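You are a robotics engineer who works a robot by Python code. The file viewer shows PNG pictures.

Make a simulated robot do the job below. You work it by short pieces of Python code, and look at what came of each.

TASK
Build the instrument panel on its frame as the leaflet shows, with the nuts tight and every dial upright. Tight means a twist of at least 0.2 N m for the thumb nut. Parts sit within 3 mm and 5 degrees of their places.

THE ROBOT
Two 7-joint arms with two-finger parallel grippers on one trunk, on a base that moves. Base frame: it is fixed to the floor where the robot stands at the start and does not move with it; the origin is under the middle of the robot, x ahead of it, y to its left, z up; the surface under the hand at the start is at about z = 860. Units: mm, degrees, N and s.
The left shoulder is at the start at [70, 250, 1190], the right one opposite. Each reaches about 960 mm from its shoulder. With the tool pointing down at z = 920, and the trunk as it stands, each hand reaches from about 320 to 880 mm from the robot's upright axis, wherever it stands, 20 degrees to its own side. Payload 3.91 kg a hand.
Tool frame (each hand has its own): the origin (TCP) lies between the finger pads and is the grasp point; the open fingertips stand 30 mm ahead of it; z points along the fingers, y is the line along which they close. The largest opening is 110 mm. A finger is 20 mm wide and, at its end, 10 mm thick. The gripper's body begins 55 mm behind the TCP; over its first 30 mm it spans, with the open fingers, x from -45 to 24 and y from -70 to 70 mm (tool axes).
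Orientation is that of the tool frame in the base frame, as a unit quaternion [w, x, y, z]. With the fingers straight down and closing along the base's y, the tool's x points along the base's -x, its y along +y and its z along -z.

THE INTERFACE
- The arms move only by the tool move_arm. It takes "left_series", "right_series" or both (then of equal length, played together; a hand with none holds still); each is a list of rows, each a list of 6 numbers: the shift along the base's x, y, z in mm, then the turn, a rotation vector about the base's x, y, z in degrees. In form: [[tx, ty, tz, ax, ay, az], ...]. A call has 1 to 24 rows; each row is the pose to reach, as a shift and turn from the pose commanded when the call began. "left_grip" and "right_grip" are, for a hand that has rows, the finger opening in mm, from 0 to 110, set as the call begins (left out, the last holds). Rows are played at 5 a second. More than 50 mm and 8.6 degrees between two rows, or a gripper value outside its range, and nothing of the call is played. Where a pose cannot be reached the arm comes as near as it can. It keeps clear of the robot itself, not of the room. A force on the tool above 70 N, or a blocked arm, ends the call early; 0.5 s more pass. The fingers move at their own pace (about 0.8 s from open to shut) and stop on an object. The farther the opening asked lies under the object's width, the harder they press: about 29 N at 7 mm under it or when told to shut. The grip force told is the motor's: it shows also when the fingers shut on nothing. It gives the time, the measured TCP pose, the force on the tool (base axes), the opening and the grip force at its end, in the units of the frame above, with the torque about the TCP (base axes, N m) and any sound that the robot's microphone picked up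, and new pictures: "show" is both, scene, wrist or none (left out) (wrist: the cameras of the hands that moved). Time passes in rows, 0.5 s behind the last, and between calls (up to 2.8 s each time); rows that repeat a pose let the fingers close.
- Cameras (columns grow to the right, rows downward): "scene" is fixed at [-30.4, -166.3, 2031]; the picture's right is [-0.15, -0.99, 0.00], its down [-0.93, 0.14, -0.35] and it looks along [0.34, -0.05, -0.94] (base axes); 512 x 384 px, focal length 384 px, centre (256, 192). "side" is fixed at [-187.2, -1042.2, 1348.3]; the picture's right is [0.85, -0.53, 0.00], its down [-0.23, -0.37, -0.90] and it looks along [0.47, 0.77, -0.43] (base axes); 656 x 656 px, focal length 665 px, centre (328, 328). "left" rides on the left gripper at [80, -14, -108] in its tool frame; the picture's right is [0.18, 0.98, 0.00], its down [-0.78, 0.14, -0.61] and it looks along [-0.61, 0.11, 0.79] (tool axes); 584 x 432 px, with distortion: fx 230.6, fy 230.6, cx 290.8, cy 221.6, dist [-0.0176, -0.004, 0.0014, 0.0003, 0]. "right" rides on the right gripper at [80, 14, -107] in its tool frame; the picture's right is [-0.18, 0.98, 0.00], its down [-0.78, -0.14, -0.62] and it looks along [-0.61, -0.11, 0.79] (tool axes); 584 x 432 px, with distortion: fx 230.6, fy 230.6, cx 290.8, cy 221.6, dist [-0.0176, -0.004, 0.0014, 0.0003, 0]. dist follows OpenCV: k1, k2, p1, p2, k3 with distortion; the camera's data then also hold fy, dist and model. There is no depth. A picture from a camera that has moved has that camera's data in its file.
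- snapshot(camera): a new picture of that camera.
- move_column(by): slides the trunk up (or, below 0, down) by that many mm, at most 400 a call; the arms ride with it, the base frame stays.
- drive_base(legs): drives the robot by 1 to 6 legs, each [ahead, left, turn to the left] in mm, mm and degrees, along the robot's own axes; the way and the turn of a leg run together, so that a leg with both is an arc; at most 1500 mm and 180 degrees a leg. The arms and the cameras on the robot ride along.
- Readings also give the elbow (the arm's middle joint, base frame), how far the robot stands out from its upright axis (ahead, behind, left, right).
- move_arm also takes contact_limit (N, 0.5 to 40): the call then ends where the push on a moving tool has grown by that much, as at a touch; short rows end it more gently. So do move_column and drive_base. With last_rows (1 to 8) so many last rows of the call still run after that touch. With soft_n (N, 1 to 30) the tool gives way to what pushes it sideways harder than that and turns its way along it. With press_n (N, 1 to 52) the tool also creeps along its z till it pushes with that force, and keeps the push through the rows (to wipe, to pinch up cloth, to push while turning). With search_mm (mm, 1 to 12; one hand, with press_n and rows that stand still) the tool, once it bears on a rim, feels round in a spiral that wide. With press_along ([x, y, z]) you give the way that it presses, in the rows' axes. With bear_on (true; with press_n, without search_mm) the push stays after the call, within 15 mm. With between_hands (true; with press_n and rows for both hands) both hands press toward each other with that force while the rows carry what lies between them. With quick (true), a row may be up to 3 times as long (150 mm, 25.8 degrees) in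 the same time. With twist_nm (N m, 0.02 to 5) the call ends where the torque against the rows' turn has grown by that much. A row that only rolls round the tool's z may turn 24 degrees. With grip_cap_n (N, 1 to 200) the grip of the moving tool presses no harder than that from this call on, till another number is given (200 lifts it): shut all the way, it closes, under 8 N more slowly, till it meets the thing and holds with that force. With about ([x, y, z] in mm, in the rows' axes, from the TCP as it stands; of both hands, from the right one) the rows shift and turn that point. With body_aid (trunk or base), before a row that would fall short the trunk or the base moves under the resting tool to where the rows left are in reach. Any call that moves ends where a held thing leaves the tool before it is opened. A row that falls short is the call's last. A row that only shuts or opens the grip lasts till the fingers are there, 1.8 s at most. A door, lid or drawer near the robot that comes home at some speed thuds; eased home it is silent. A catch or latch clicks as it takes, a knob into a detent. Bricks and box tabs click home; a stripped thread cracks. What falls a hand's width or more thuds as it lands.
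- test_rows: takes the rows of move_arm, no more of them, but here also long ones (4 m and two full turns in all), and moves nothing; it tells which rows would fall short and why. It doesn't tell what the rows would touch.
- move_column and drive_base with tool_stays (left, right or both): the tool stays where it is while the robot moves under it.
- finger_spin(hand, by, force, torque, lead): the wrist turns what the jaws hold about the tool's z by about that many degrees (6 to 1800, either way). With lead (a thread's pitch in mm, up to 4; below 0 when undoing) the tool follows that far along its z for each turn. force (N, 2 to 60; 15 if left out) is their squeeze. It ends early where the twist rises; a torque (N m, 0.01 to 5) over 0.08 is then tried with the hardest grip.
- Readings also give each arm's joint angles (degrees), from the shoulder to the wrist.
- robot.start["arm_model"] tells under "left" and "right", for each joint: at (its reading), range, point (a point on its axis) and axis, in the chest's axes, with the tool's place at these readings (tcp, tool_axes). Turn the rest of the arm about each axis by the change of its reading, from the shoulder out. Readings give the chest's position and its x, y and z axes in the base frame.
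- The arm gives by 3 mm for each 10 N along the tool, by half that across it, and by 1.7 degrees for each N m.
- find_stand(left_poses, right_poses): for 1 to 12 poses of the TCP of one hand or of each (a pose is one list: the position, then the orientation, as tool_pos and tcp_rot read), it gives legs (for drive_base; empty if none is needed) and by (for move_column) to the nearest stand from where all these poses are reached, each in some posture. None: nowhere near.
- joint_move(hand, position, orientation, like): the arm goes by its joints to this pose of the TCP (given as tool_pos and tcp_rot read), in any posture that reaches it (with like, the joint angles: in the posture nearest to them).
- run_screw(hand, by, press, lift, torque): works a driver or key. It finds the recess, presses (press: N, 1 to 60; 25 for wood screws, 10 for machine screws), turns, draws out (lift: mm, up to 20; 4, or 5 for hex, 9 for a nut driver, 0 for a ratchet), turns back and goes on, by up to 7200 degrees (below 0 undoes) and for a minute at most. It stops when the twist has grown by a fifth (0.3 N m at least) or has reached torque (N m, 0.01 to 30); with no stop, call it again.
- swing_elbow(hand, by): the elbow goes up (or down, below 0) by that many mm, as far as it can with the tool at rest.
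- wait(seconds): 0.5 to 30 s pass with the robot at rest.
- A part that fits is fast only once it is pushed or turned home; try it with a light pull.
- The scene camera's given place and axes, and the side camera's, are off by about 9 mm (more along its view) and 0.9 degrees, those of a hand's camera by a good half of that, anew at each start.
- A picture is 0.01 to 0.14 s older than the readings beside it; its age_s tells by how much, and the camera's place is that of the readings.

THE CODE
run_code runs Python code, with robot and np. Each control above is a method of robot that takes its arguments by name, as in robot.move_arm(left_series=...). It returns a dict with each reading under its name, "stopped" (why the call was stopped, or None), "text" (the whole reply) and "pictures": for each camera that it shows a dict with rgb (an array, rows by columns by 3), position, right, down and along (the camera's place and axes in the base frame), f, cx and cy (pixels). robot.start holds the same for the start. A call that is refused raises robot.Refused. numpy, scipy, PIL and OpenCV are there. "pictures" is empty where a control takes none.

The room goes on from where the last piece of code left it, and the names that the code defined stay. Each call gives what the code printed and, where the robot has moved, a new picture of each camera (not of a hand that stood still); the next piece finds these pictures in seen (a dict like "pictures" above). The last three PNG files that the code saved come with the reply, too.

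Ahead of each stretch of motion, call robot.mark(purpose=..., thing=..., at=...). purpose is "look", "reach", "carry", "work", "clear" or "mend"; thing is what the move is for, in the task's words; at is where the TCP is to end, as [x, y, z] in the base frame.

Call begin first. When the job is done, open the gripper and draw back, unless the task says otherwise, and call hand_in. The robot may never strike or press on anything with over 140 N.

Request:
begin()

```text
The code runs in /workdir/runs/start0.
clock: 0.0
left_tool_pos: [680.1, 167.5, 1175.0]
left_tcp_rot: [-0.001, -0.001, 1.0, 0.0]
left_force: [0.7, -0.4, 0.1]
left_ft_torque: [0.0, -0.03, -0.02]
left_width: 110.2
left_gripper_force: 0.2
left_joint angles: [103.9, 28.2, -85.9, 74.9, -80.9, 103.3, -131.8]
left_elbow: [422.8, 422.1, 1279.2]
right_tool_pos: [452.4, -287.3, 1215.5]
right_tcp_rot: [-0.001, 0.0, 1.0, 0.0]
right_force: [-0.5, -0.9, -0.2]
right_ft_torque: [-0.02, -0.01, -0.01]
right_width: 109.8
right_gripper_force: 0.0
right_joint angles: [101.3, 58.0, -67.3, 117.0, -68.4, 115.2, -114.8]
right_elbow: [292.0, -580.4, 1244.3]
trunk travel left (down, up): [-625.0, 315.0]
robot x, y, heading: [0.9, 1.7, -0.1]
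stands out: [736.0, 290.0, 497.0, 660.0]
chest position: [3.7, -0.8, 1189.8]
chest axes: [[1.0, 0.0, -0.004], [0.0, 1.0, 0.0006], [0.004, -0.0006, 1.0]]
at 0 s; pictures: scene, right, left, side
```

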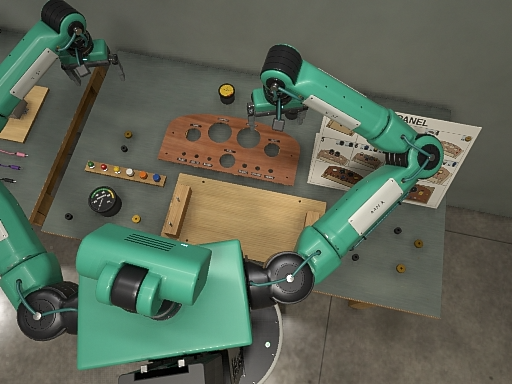

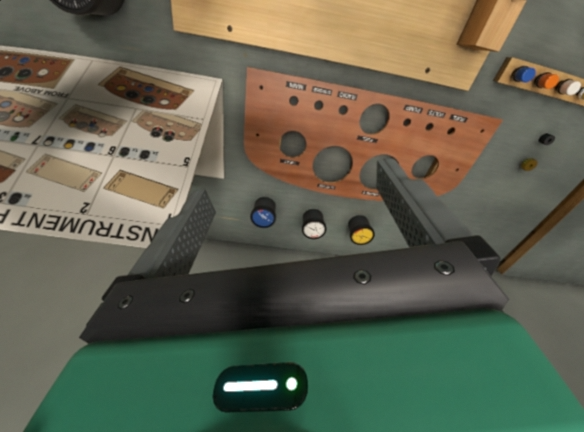

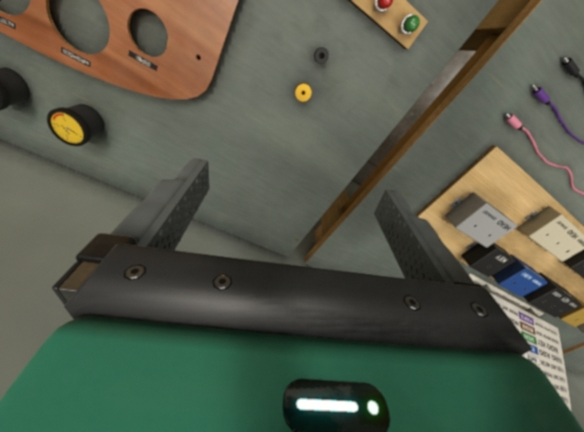

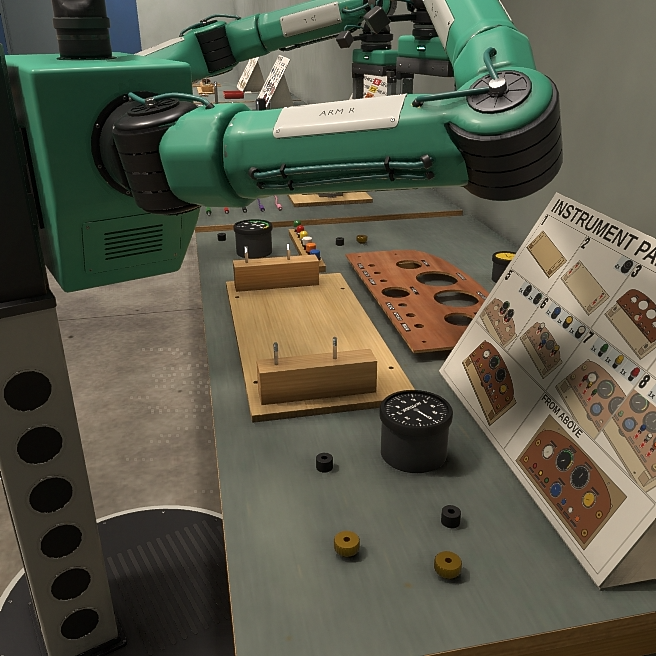

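```python
from PIL import Image
import cv2, os
print(robot.start.keys())
P=robot.start['pictures']
for k,v in P.items():
    print(k,{a:(b if a!='rgb' else b.shape) for a,b in v.items()})
def up(rgb,name,box=None,s=3):
    im=Image.fromarray(rgb)
    if box: im=im.crop(box)
    im=im.resize((int(im.width*s),int(im.height*s)),Image.LANCZOS); im.save(name)
up(P['scene']['rgb'],'scene.png',s=3)
up(P['side']['rgb'],'side.png',(420,180,656,600),s=4)
up(np.rot90(P['right']['rgb'],2).copy(),'right.png',(0,140,584,432),s=3)
print(robot.start['arm_model'])
```

```text
dict_keys(['stopped', 'text', 'clock', 'left_tool_pos', 'left_tcp_rot', 'left_force', 'left_ft_torque', 'left_width', 'left_gripper_force', 'left_joint angles', 'left_elbow', 'right_tool_pos', 'right_tcp_rot', 'right_force', 'right_ft_torque', 'right_width', 'right_gripper_force', 'right_joint angles', 'right_elbow', 'trunk travel left (down, up)', 'robot x, y, heading', 'stands out', 'chest position', 'chest axes', 'pictures', 'arm_model'])
scene {'position': array([ -30.4, -166.3, 2031. ]), 'right': array([-0.147 , -0.9891,  0.    ]), 'down': array([-0.9274,  0.1378, -0.3479]), 'along': array([ 0.3441, -0.0511, -0.9375]), 'f': 383.9, 'cx': 256.0, 'cy': 192.0, 'age_s': 0.039, 'rgb': (384, 512, 3)}
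right {'position': array([ 372.6, -272. , 1321.4]), 'right': array([ 0.1784,  0.984 , -0.0012]), 'down': array([ 0.7763, -0.1401,  0.6147]), 'along': array([ 0.6047, -0.1106, -0.7887]), 'f': 230.6, 'cx': 290.8, 'cy': 221.6, 'fy': 230.6, 'dist': array([-0.0176, -0.004 ,  0.0014,  0.0003,  0.    ]), 'model': 'radial', 'age_s': 0.028, 'rgb': (432, 584, 3)}
left {'position': array([ 600.5,  152. , 1281.7]), 'right': array([-0.1779,  0.984 ,  0.0012]), 'down': array([0.7767, 0.1397, 0.6142]), 'along': array([ 0.6043,  0.1102, -0.7891]), 'f': 230.6, 'cx': 290.8, 'cy': 221.6, 'fy': 230.6, 'dist': array([-0.0176, -0.004 ,  0.0014,  0.0003,  0.    ]), 'model': 'radial', 'age_s': 0.054, 'rgb': (432, 584, 3)}
side {'position': array([ -187.2, -1042.2,  1348.3]), 'right': array([ 0.85  , -0.5268,  0.    ]), 'down': array([-0.2283, -0.3684, -0.9012]), 'along': array([ 0.4747,  0.766 , -0.4335]), 'f': 665.2, 'cx': 328.0, 'cy': 328.0, 'age_s': 0.078, 'rgb': (656, 656, 3)}
{'left': {'at': [103.91, 28.24, -85.88, 74.85, -80.9, 103.31, -131.83], 'range': [[-66.0, 170.0], [-23.0, 147.0], [-147.0, 147.0], [2.0, 144.0], [-164.0, 164.0], [-115.0, 115.0], [-172.0, 172.0]], 'point': [[65.2, 175.2, 0.5], [65.2, 250.8, 0.4], [167.7, 307.6, 26.2], [415.7, 422.5, 90.1], [506.6, 350.5, 121.1], [669.7, 168.2, 180.3], [670.1, 168.2, 125.3]], 'axis': [[0.0, -1.0, 0.0006], [-0.2443, 0.0006, 0.9697], [-0.8543, -0.4733, -0.2149], [0.2766, -0.0639, -0.9589], [-0.648, 0.7244, -0.2352], [0.7444, 0.6677, 0.0053], [-0.0074, 0.0003, 1.0]], 'slides': [False, False, False, False, False, False, False], 'tcp': [671.1, 168.2, -9.7], 'tool_axes': [[-1.0, -0.001, -0.0074], [-0.001, 1.0, -0.0003], [0.0074, -0.0003, -1.0]]}, 'right': {'at': [101.34, 57.96, -67.28, 117.05, -68.44, 115.19, -114.82], 'range': [[-66.0, 170.0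], [-23.0, 147.0], [-147.0, 147.0], [2.0, 144.0], [-164.0, 164.0], [-115.0, 115.0], [-172.0, 172.0]], 'point': [[65.2, -173.6, 0.7], [65.2, -249.2, 0.8], [127.6, -351.0, 13.6], [286.8, -578.5, 54.2], [347.0, -491.9, 111.7], [441.8, -285.1, 219.3], [442.2, -285.2, 164.3]], 'axis': [[0.0, -1.0, 0.0006], [0.2006, -0.0006, -0.9797], [0.5197, -0.8476, 0.107], [-0.5057, -0.2043, 0.8381], [0.3769, 0.8216, 0.4277], [-0.9076, 0.4199, -0.0068], [0.0071, -0.0008, -1.0]], 'slides': [False, False, False, False, False, False, False], 'tcp': [443.2, -285.3, 29.3], 'tool_axes': [[-1.0, 0.0002, -0.0071], [0.0002, 1.0, -0.0008], [0.0071, -0.0008, -1.0]]}}
at 0 s; pictures: scene.png, side.png, right.png
```

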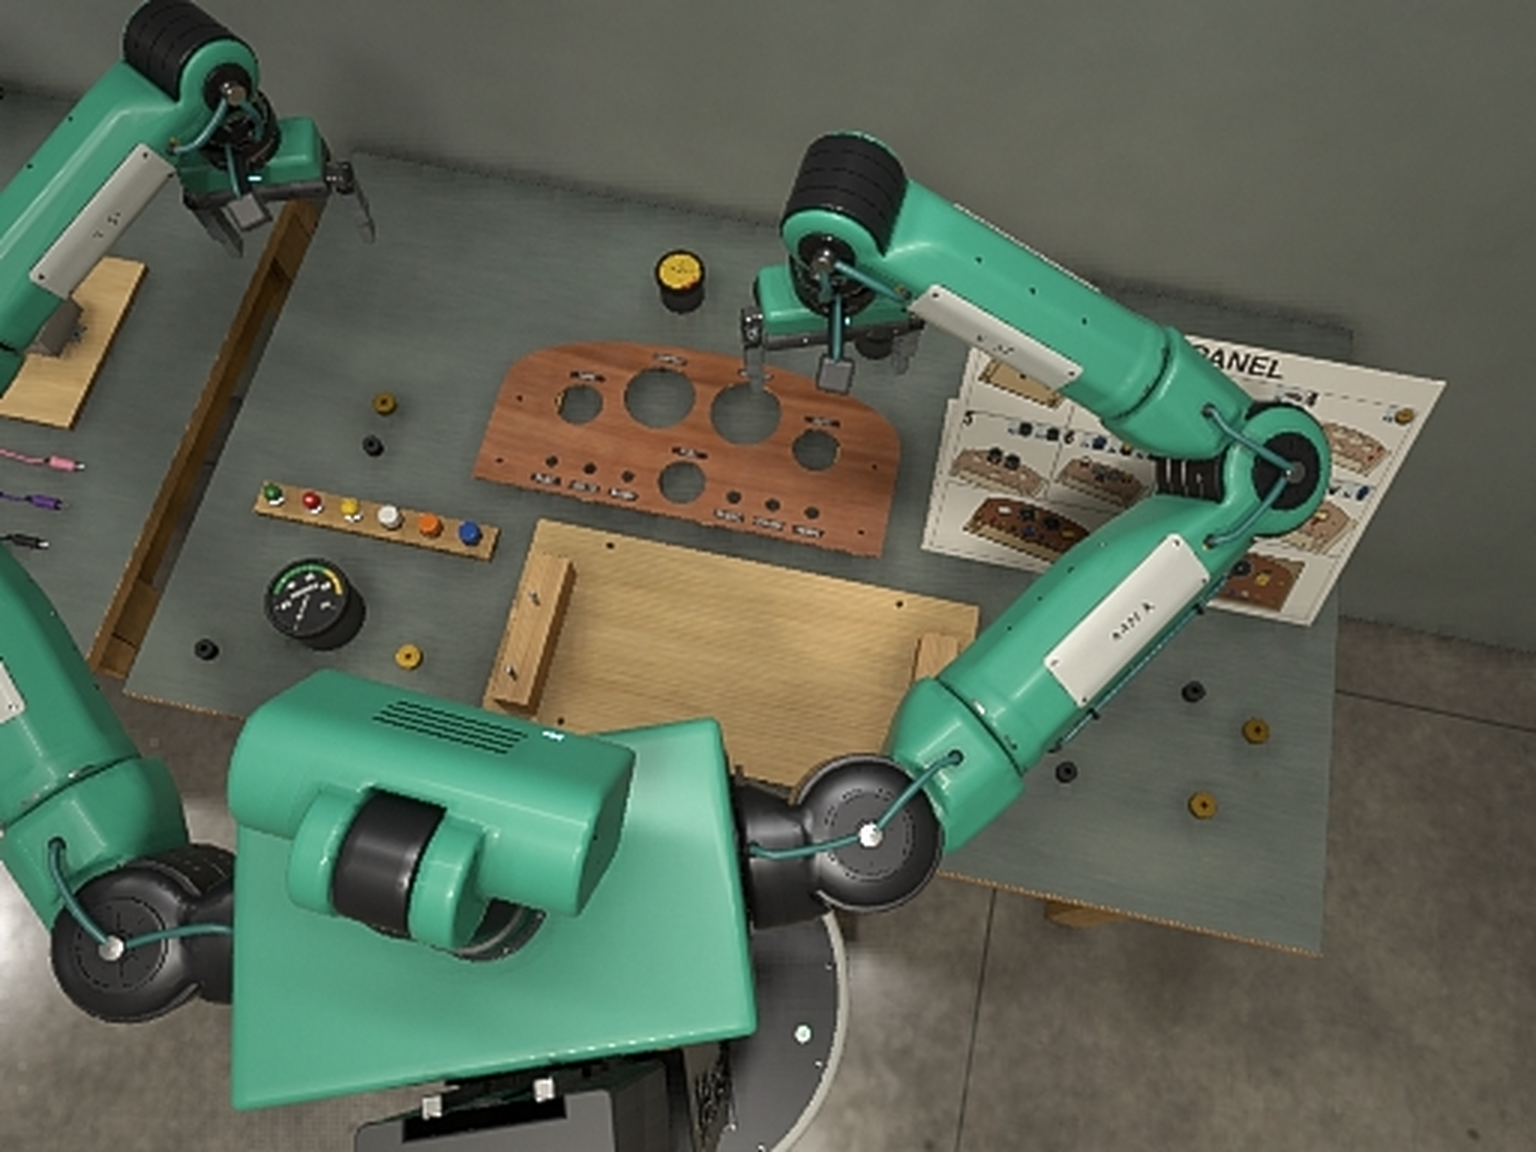

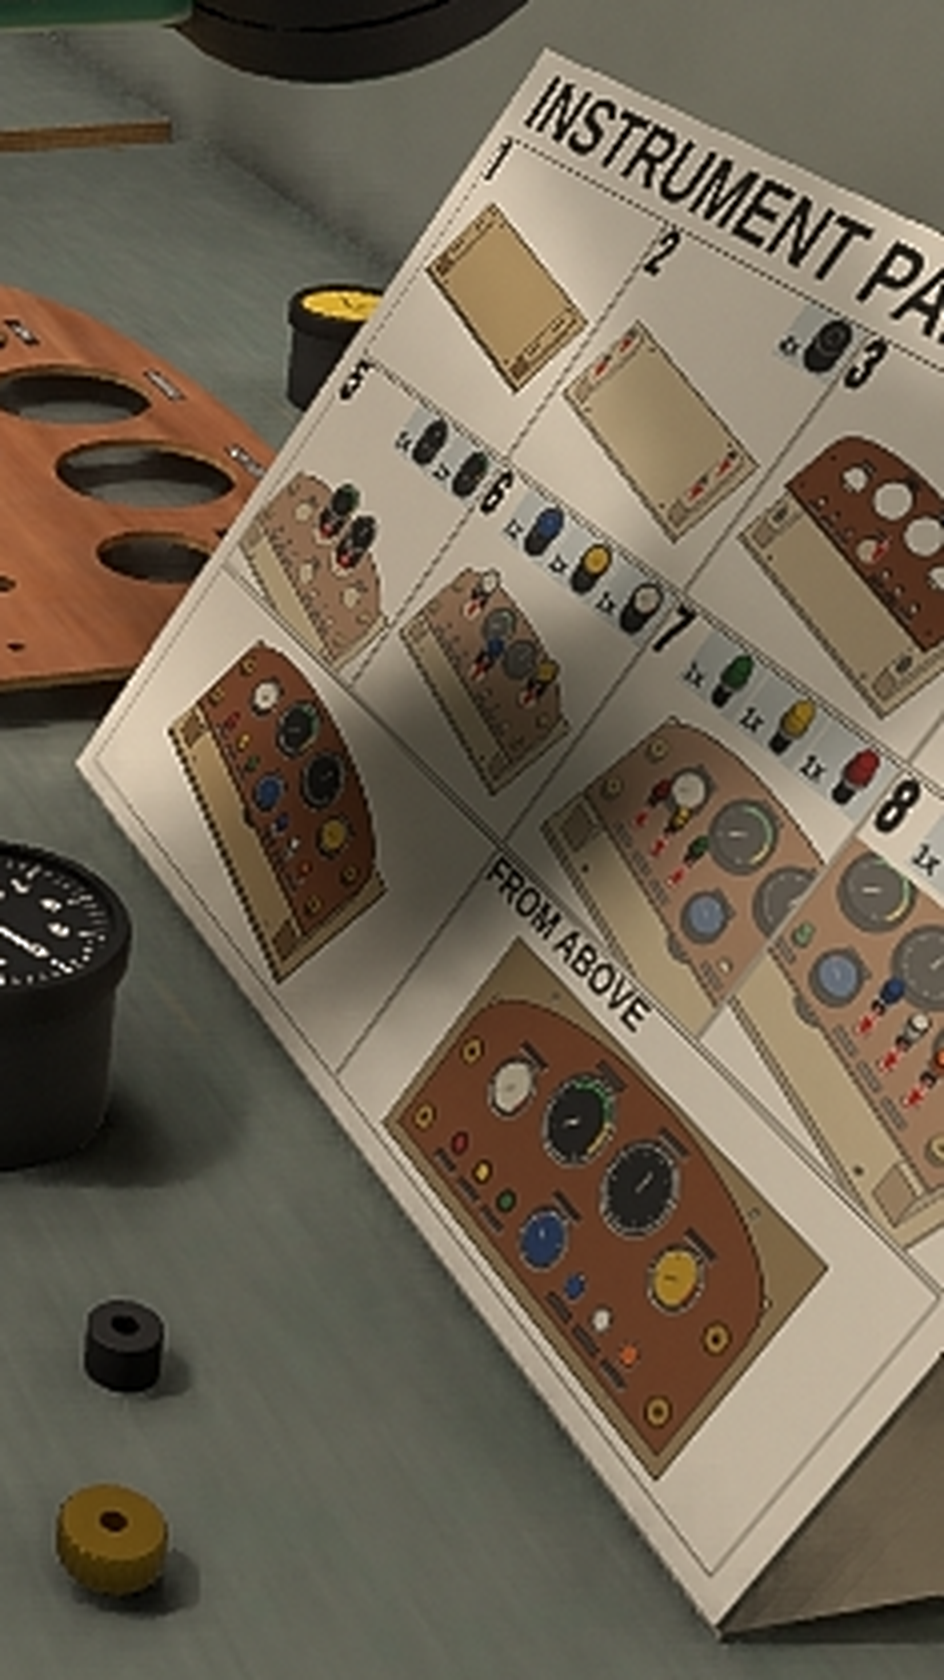

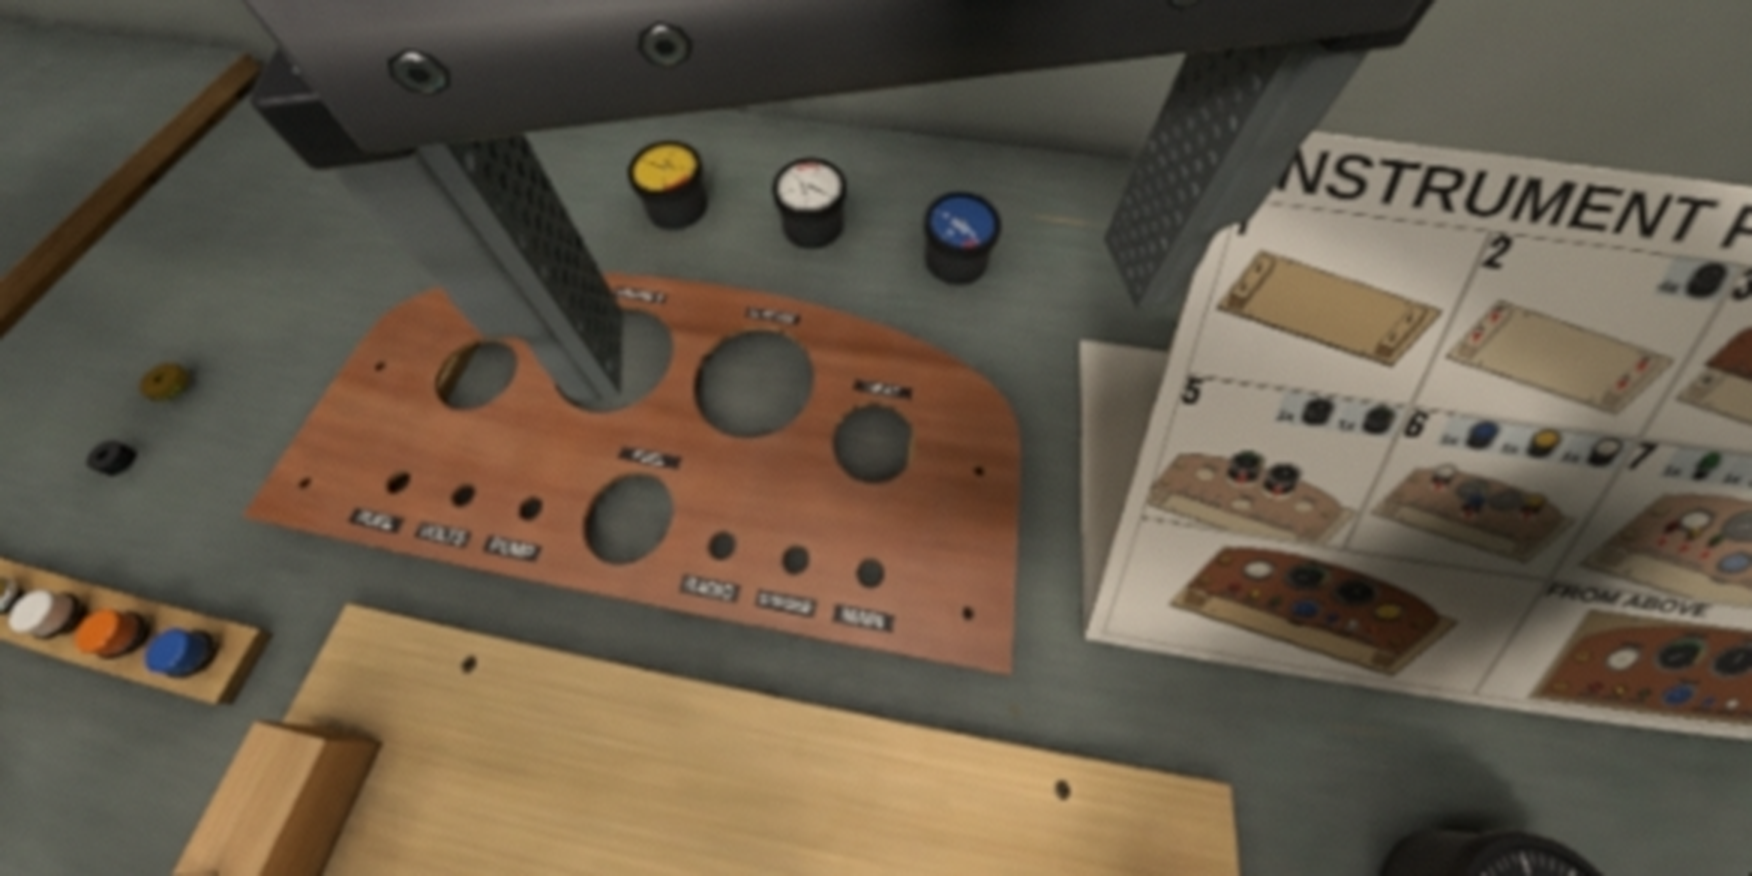

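```python
def avg(cam,n=6):
    a=[]
    for i in range(n):
        r=robot.snapshot(camera=cam); p=r['pictures'][cam]; a.append(p['rgb'].astype(float))
    p=dict(p); p['rgb']=np.clip(np.mean(a,0),0,255).astype(np.uint8); p['std']=np.std(a,0).mean()
    return p
S0=avg('side'); C0=avg('scene'); R0=avg('right'); L0=avg('left')
print(S0['std'],C0['std'],R0['std'])
def ray(p,uv):
    uv=np.array(uv,float).reshape(-1,2)
    if 'dist' in p:
        K=np.array([[p['f'],0,p['cx']],[0,p['fy'],p['cy']],[0,0,1]])
        n=cv2.undistortPoints(uv.reshape(-1,1,2),K,np.array(p['dist'],float)).reshape(-1,2)
    else: n=(uv-[p['cx'],p['cy']])/p['f']
    d=n[:,:1]*p['right']+n[:,1:]*p['down']+p['along']
    return d/np.linalg.norm(d,axis=1,keepdims=True)
def onz(p,uv,z):
    d=ray(p,uv); t=(z-p['position'][2])/d[:,2]
    return p['position']+d*t[:,None]
def proj(p,X):
    X=np.array(X,float).reshape(-1,3)-p['position']
    c=np.stack([X@p['right'],X@p['down'],X@p['along']],1)
    x=c[:,0]/c[:,2];y=c[:,1]/c[:,2]
    if 'dist' in p:
        k1,k2,p1,p2,k3=p['dist']; r2=x*x+y*y; g=1+k1*r2+k2*r2**2+k3*r2**3
        x,y=x*g+2*p1*x*y+p2*(r2+2*x*x), y*g+p1*(r2+2*y*y)+2*p2*x*y
    return np.stack([p['f']*x+p['cx'],p.get('fy',p['f'])*y+p['cy']],1)
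def tri(obs):
    A=np.zeros((3,3));b=np.zeros(3)
    for p,uv in obs:
        d=ray(p,uv)[0]; M=np.eye(3)-np.outer(d,d); A+=M; b+=M@p['position']
    X=np.linalg.solve(A,b)
    return X,[np.round(proj(p,X)[0]-uv,1) for p,uv in obs]
# leaflet corners
TL=tri([(S0,(556.3,192)),(C0,(957/3,204/3))]); BL=tri([(S0,(439,371)),(C0,(922/3,548/3))]); BR=tri([(S0,(600,589)),(C0,(1310/3,625/3))])
print(TL,BL,BR)
```

```text
0.6608654039381526 0.6729627271518327 2.860119561498061
(array([ 612.1709106 , -425.36616664, 1129.17316223]), [array([ 20.7, -13.1]), array([-5.5, 11. ])]) (array([ 404.17183133, -400.12428828,  865.75401701]), [array([ 0.4, -0.1]), array([-0.1,  0.2])]) (array([ 259.52010754, -792.73573842,  865.77293706]), [array([-2.3,  0.8]), array([ 0.3, -0.6])])
at 0 s; pictures: none, as the robot has not moved
```

```python
bl=BL[0]; br=BR[0]; ex=(br-bl)/np.linalg.norm(br-bl); W=np.linalg.norm(br-bl)
back=np.cross([0,0,1],ex)
print(ex,back,W)
d=ray(S0,(556.3,192))[0]; t=((bl-S0['position'])@ex)/(d@ex); tl=S0['position']+t*d
print(tl, tl-bl, proj(C0,tl)*3, proj(C0,tl+br-bl)*3)
ey=(tl-bl)/np.linalg.norm(tl-bl); H=np.linalg.norm(tl-bl)
def rect(p,o,ex,ey,W,H,s,name=None,interp=cv2.INTER_CUBIC):
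    # o: top-left corner; ex right, ey down (unit)
    u,v=np.meshgrid(np.arange(int(W*s))/s,np.arange(int(H*s))/s)
    X=np.array(o)+u[...,None]*np.array(ex)+v[...,None]*np.array(ey)
    m=proj(p,X.reshape(-1,3)).reshape(u.shape+(2,)).astype(np.float32)
    im=cv2.remap(p['rgb'],m[...,0],m[...,1],interp)
    if name: Image.fromarray(im).save(name)
    return im
_=rect(S0,tl,ex,-ey,W,H,4,'leaf_side.png')
_=rect(C0,tl,ex,-ey,W,H,3,'leaf_scene.png')
_=rect(R0,tl,ex,-ey,W,H,3,'leaf_r.png')
```

```text
[-3.45716722e-01 -9.38338929e-01  4.52188006e-05] [ 0.93833893 -0.34571672  0.        ] 418.41112835793183
[ 541.10620815 -450.56318375 1125.04311571] [136.93437682 -50.43889546 259.28909869] [[982.10475624 300.15654426]] [[1445.92256467  381.63134257]]
at 0 s; pictures: leaf_side.png, leaf_scene.png, leaf_r.png
```

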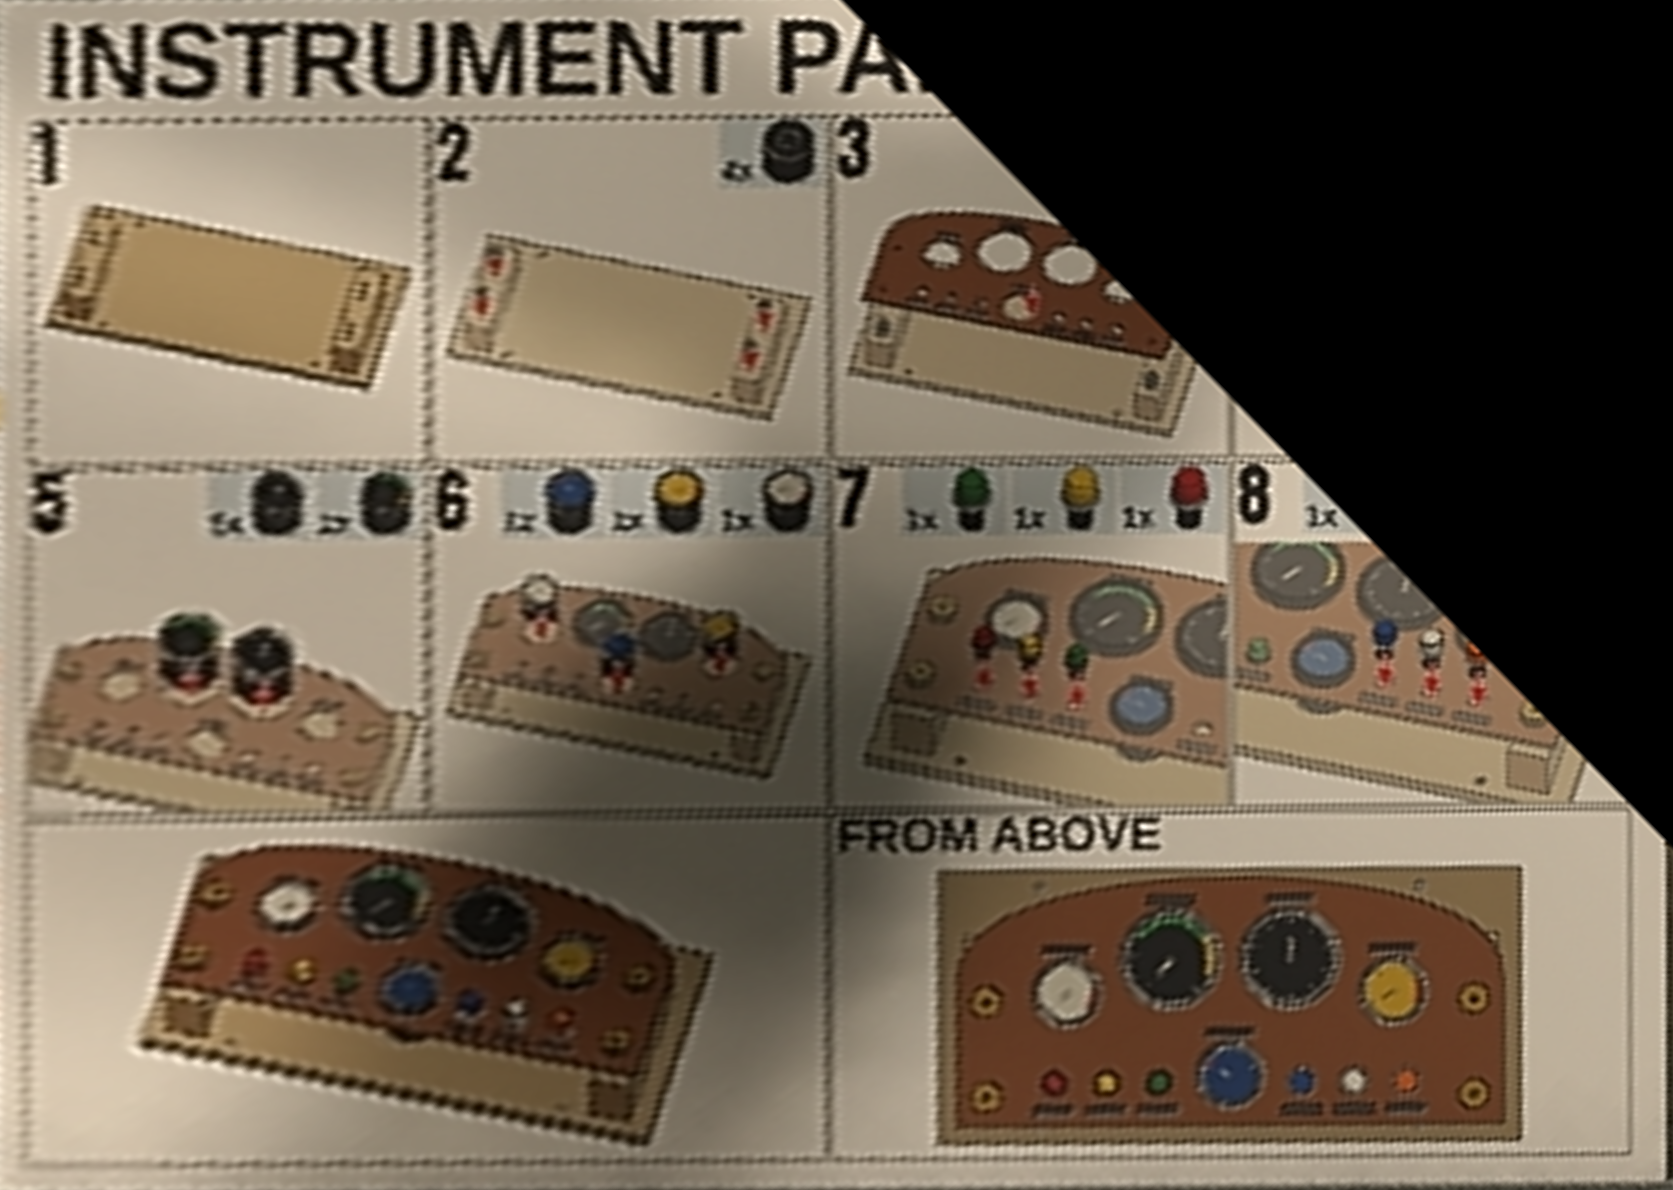

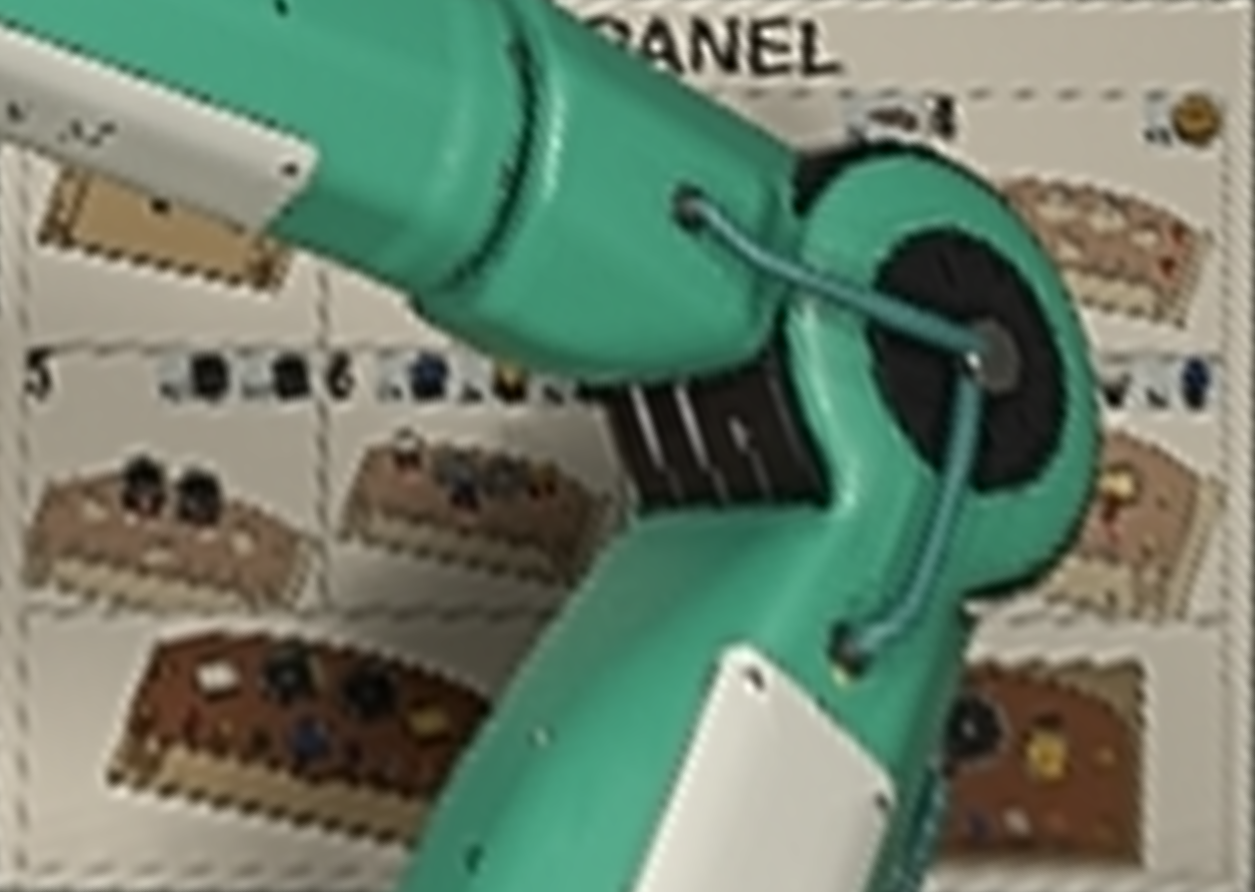

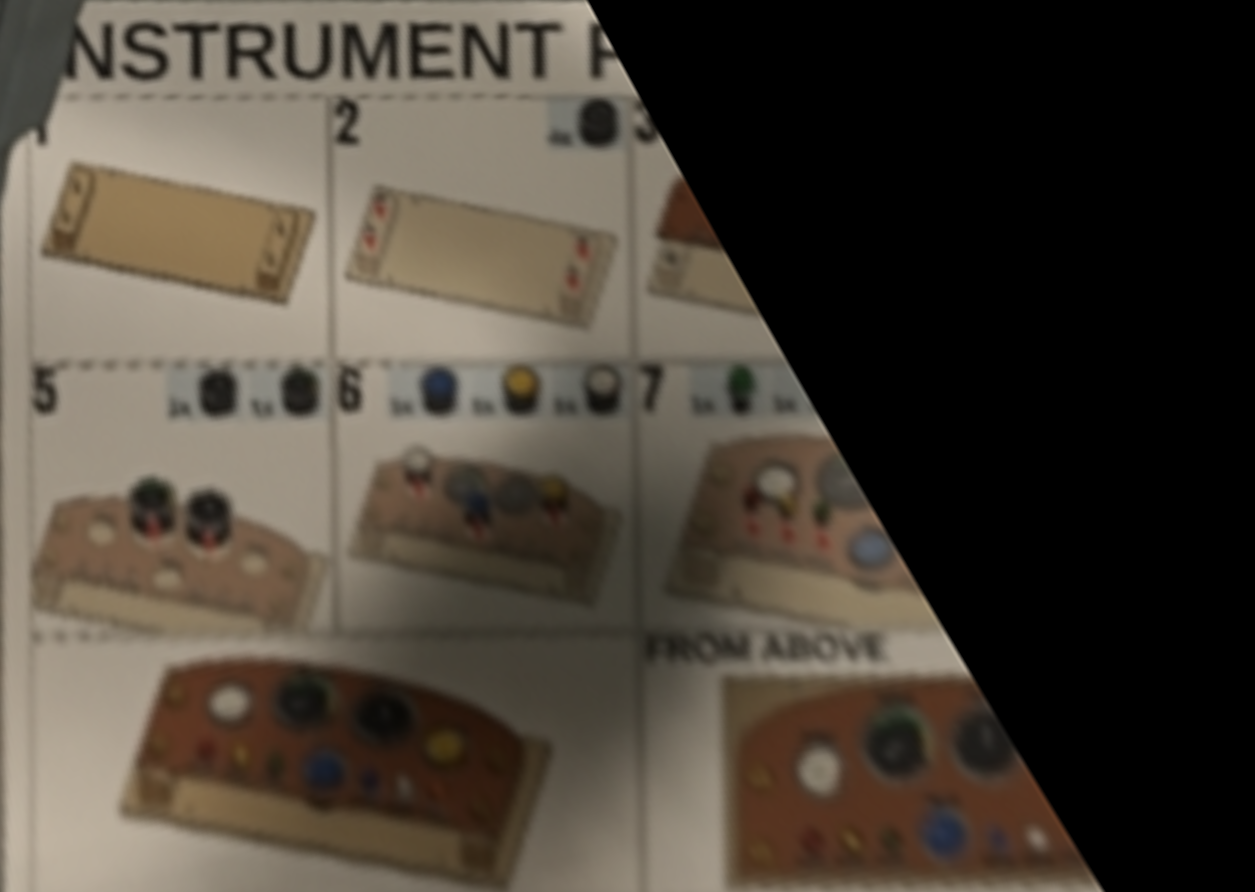

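```python
from PIL import ImageDraw
def zoom(p,box,s,name,grid=10,pts=None,gam=1.0):
    rgb=p['rgb'] if isinstance(p,dict) else p
    if gam!=1: rgb=(255*(rgb/255.)**gam).astype(np.uint8)
    x0,y0,x1,y1=box
    im=Image.fromarray(rgb).crop(box).resize(((x1-x0)*s,(y1-y0)*s),Image.BICUBIC)
    d=ImageDraw.Draw(im)
    if grid:
        for x in range((x0//grid+1)*grid,x1,grid):
            X=(x-x0+.5)*s; d.line([(X,0),(X,8)],fill=(0,255,255)); d.text((X+2,8),str(x),fill=(0,255,255))
        for y in range((y0//grid+1)*grid,y1,grid):
            Y=(y-y0+.5)*s; d.line([(0,Y),(8,Y)],fill=(0,255,255)); d.text((10,Y-4),str(y),fill=(0,255,255))
    if pts is not None:
        for u,v in pts:
            X=(u-x0+.5)*s;Y=(v-y0+.5)*s; d.ellipse([X-1.5,Y-1.5,X+1.5,Y+1.5],fill=(255,0,255))
    if name: im.save(name)
    return im
zoom(S0,(210,200,530,430),5,'a.png',20,gam=.8)
zoom(S0,(240,320,500,600),5,'b.png',20,gam=.8)
zoom(C0,(50,70,330,260),6,'c.png',10,gam=.9)
```

```text
at 0 s; pictures: a.png, b.png, c.png
```

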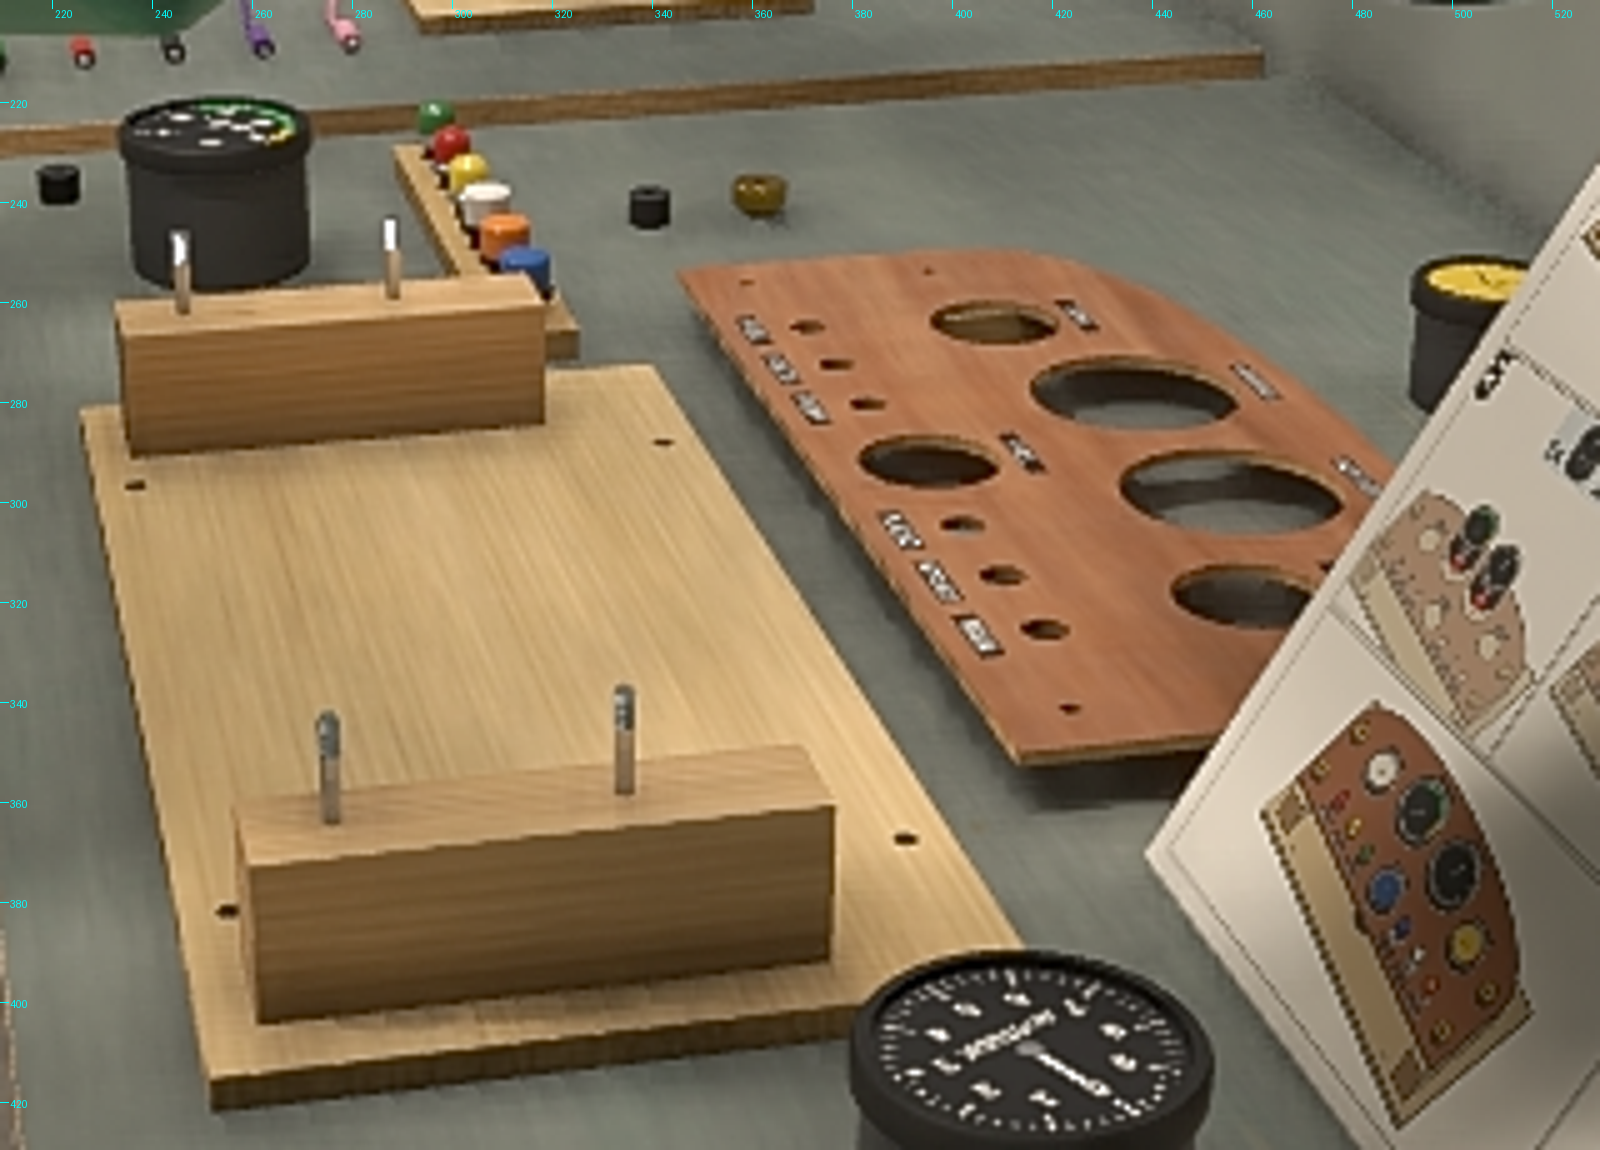

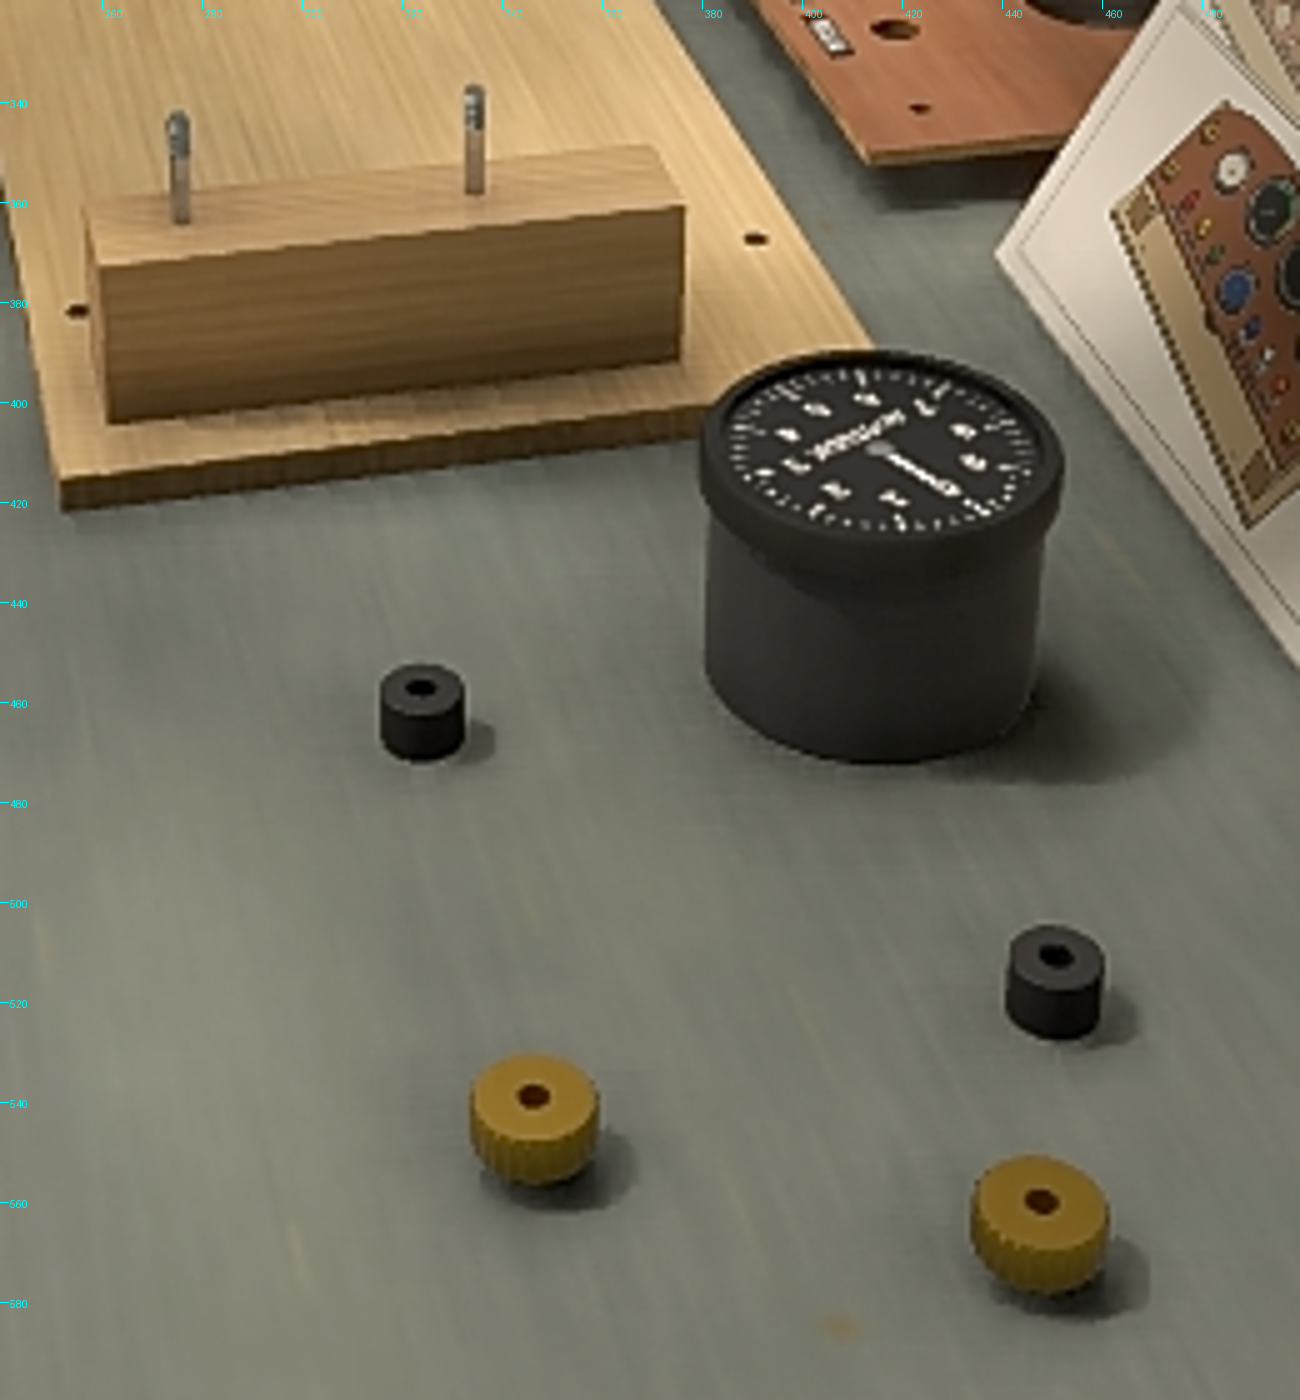

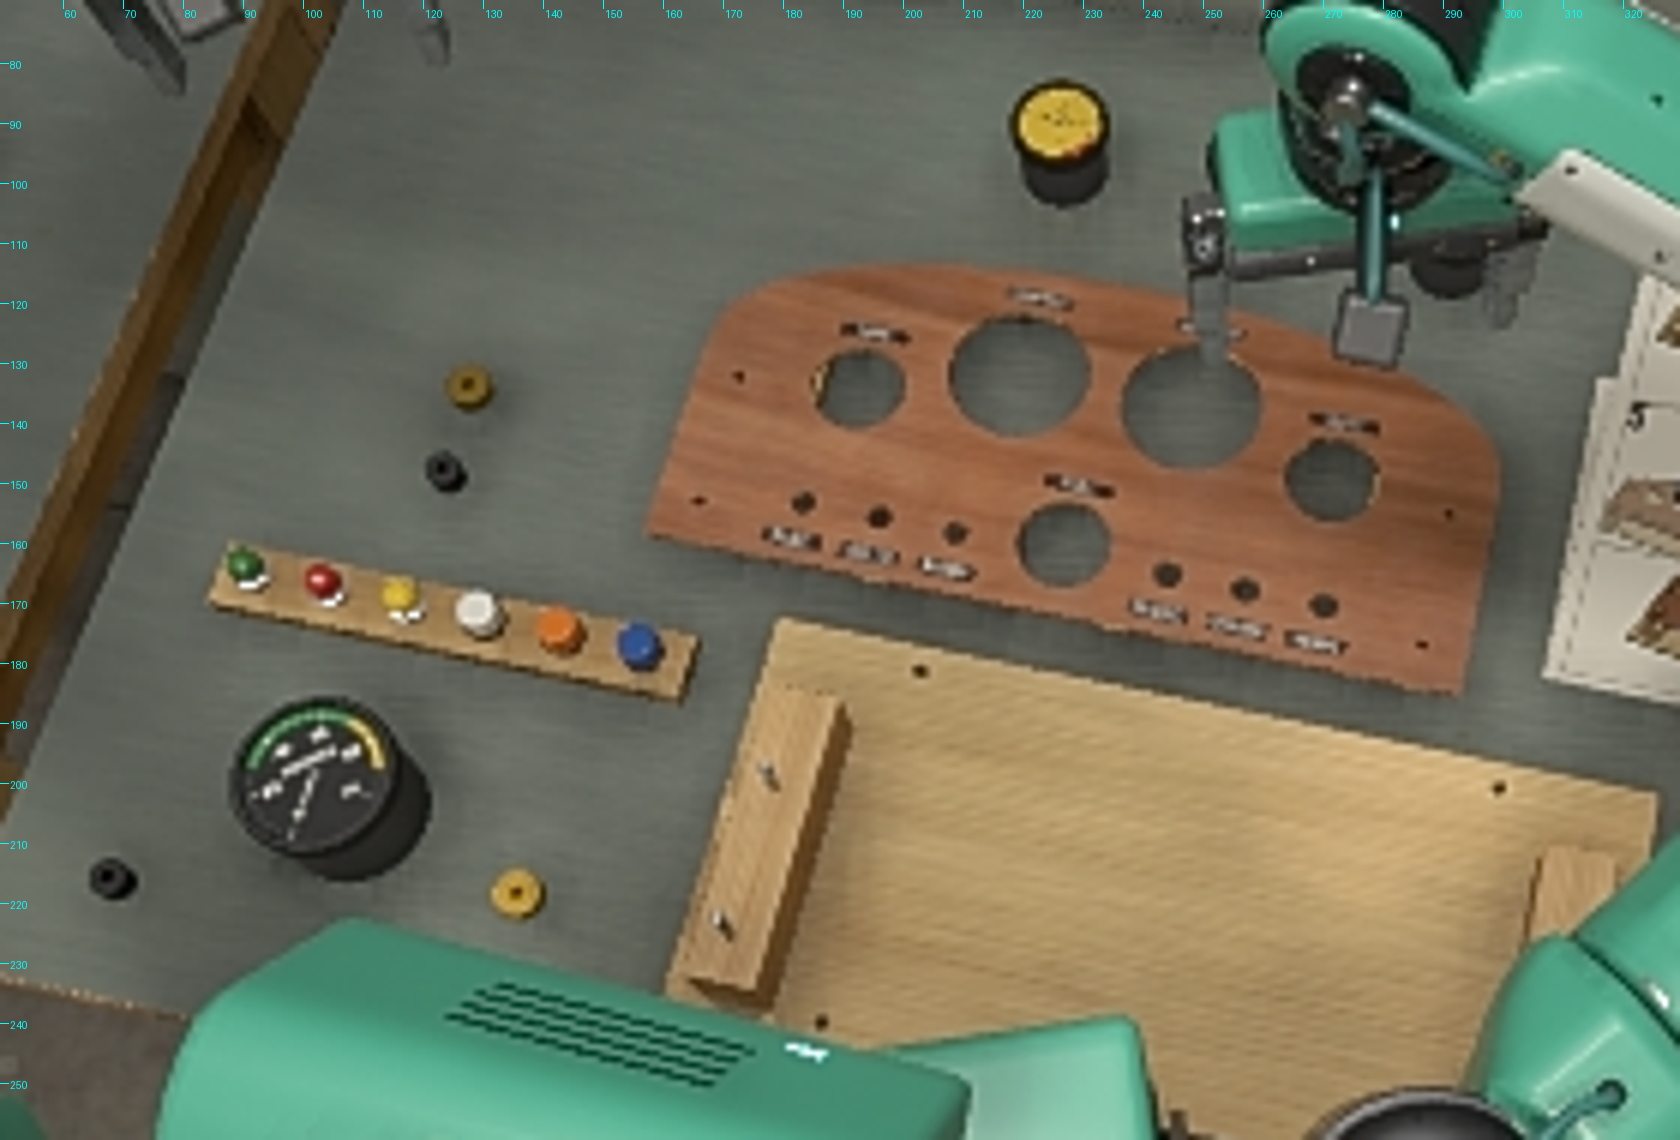

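```python
zoom(R0,(200,0,584,260),4,'a.png',20,gam=.8)
zoom(L0,(0,0,450,160),4,'b.png',20,gam=.8)
zoom(C0,(280,170,480,330),7,'c.png',10,gam=.9)
```

```text
at 0 s; pictures: a.png, b.png, c.png
```

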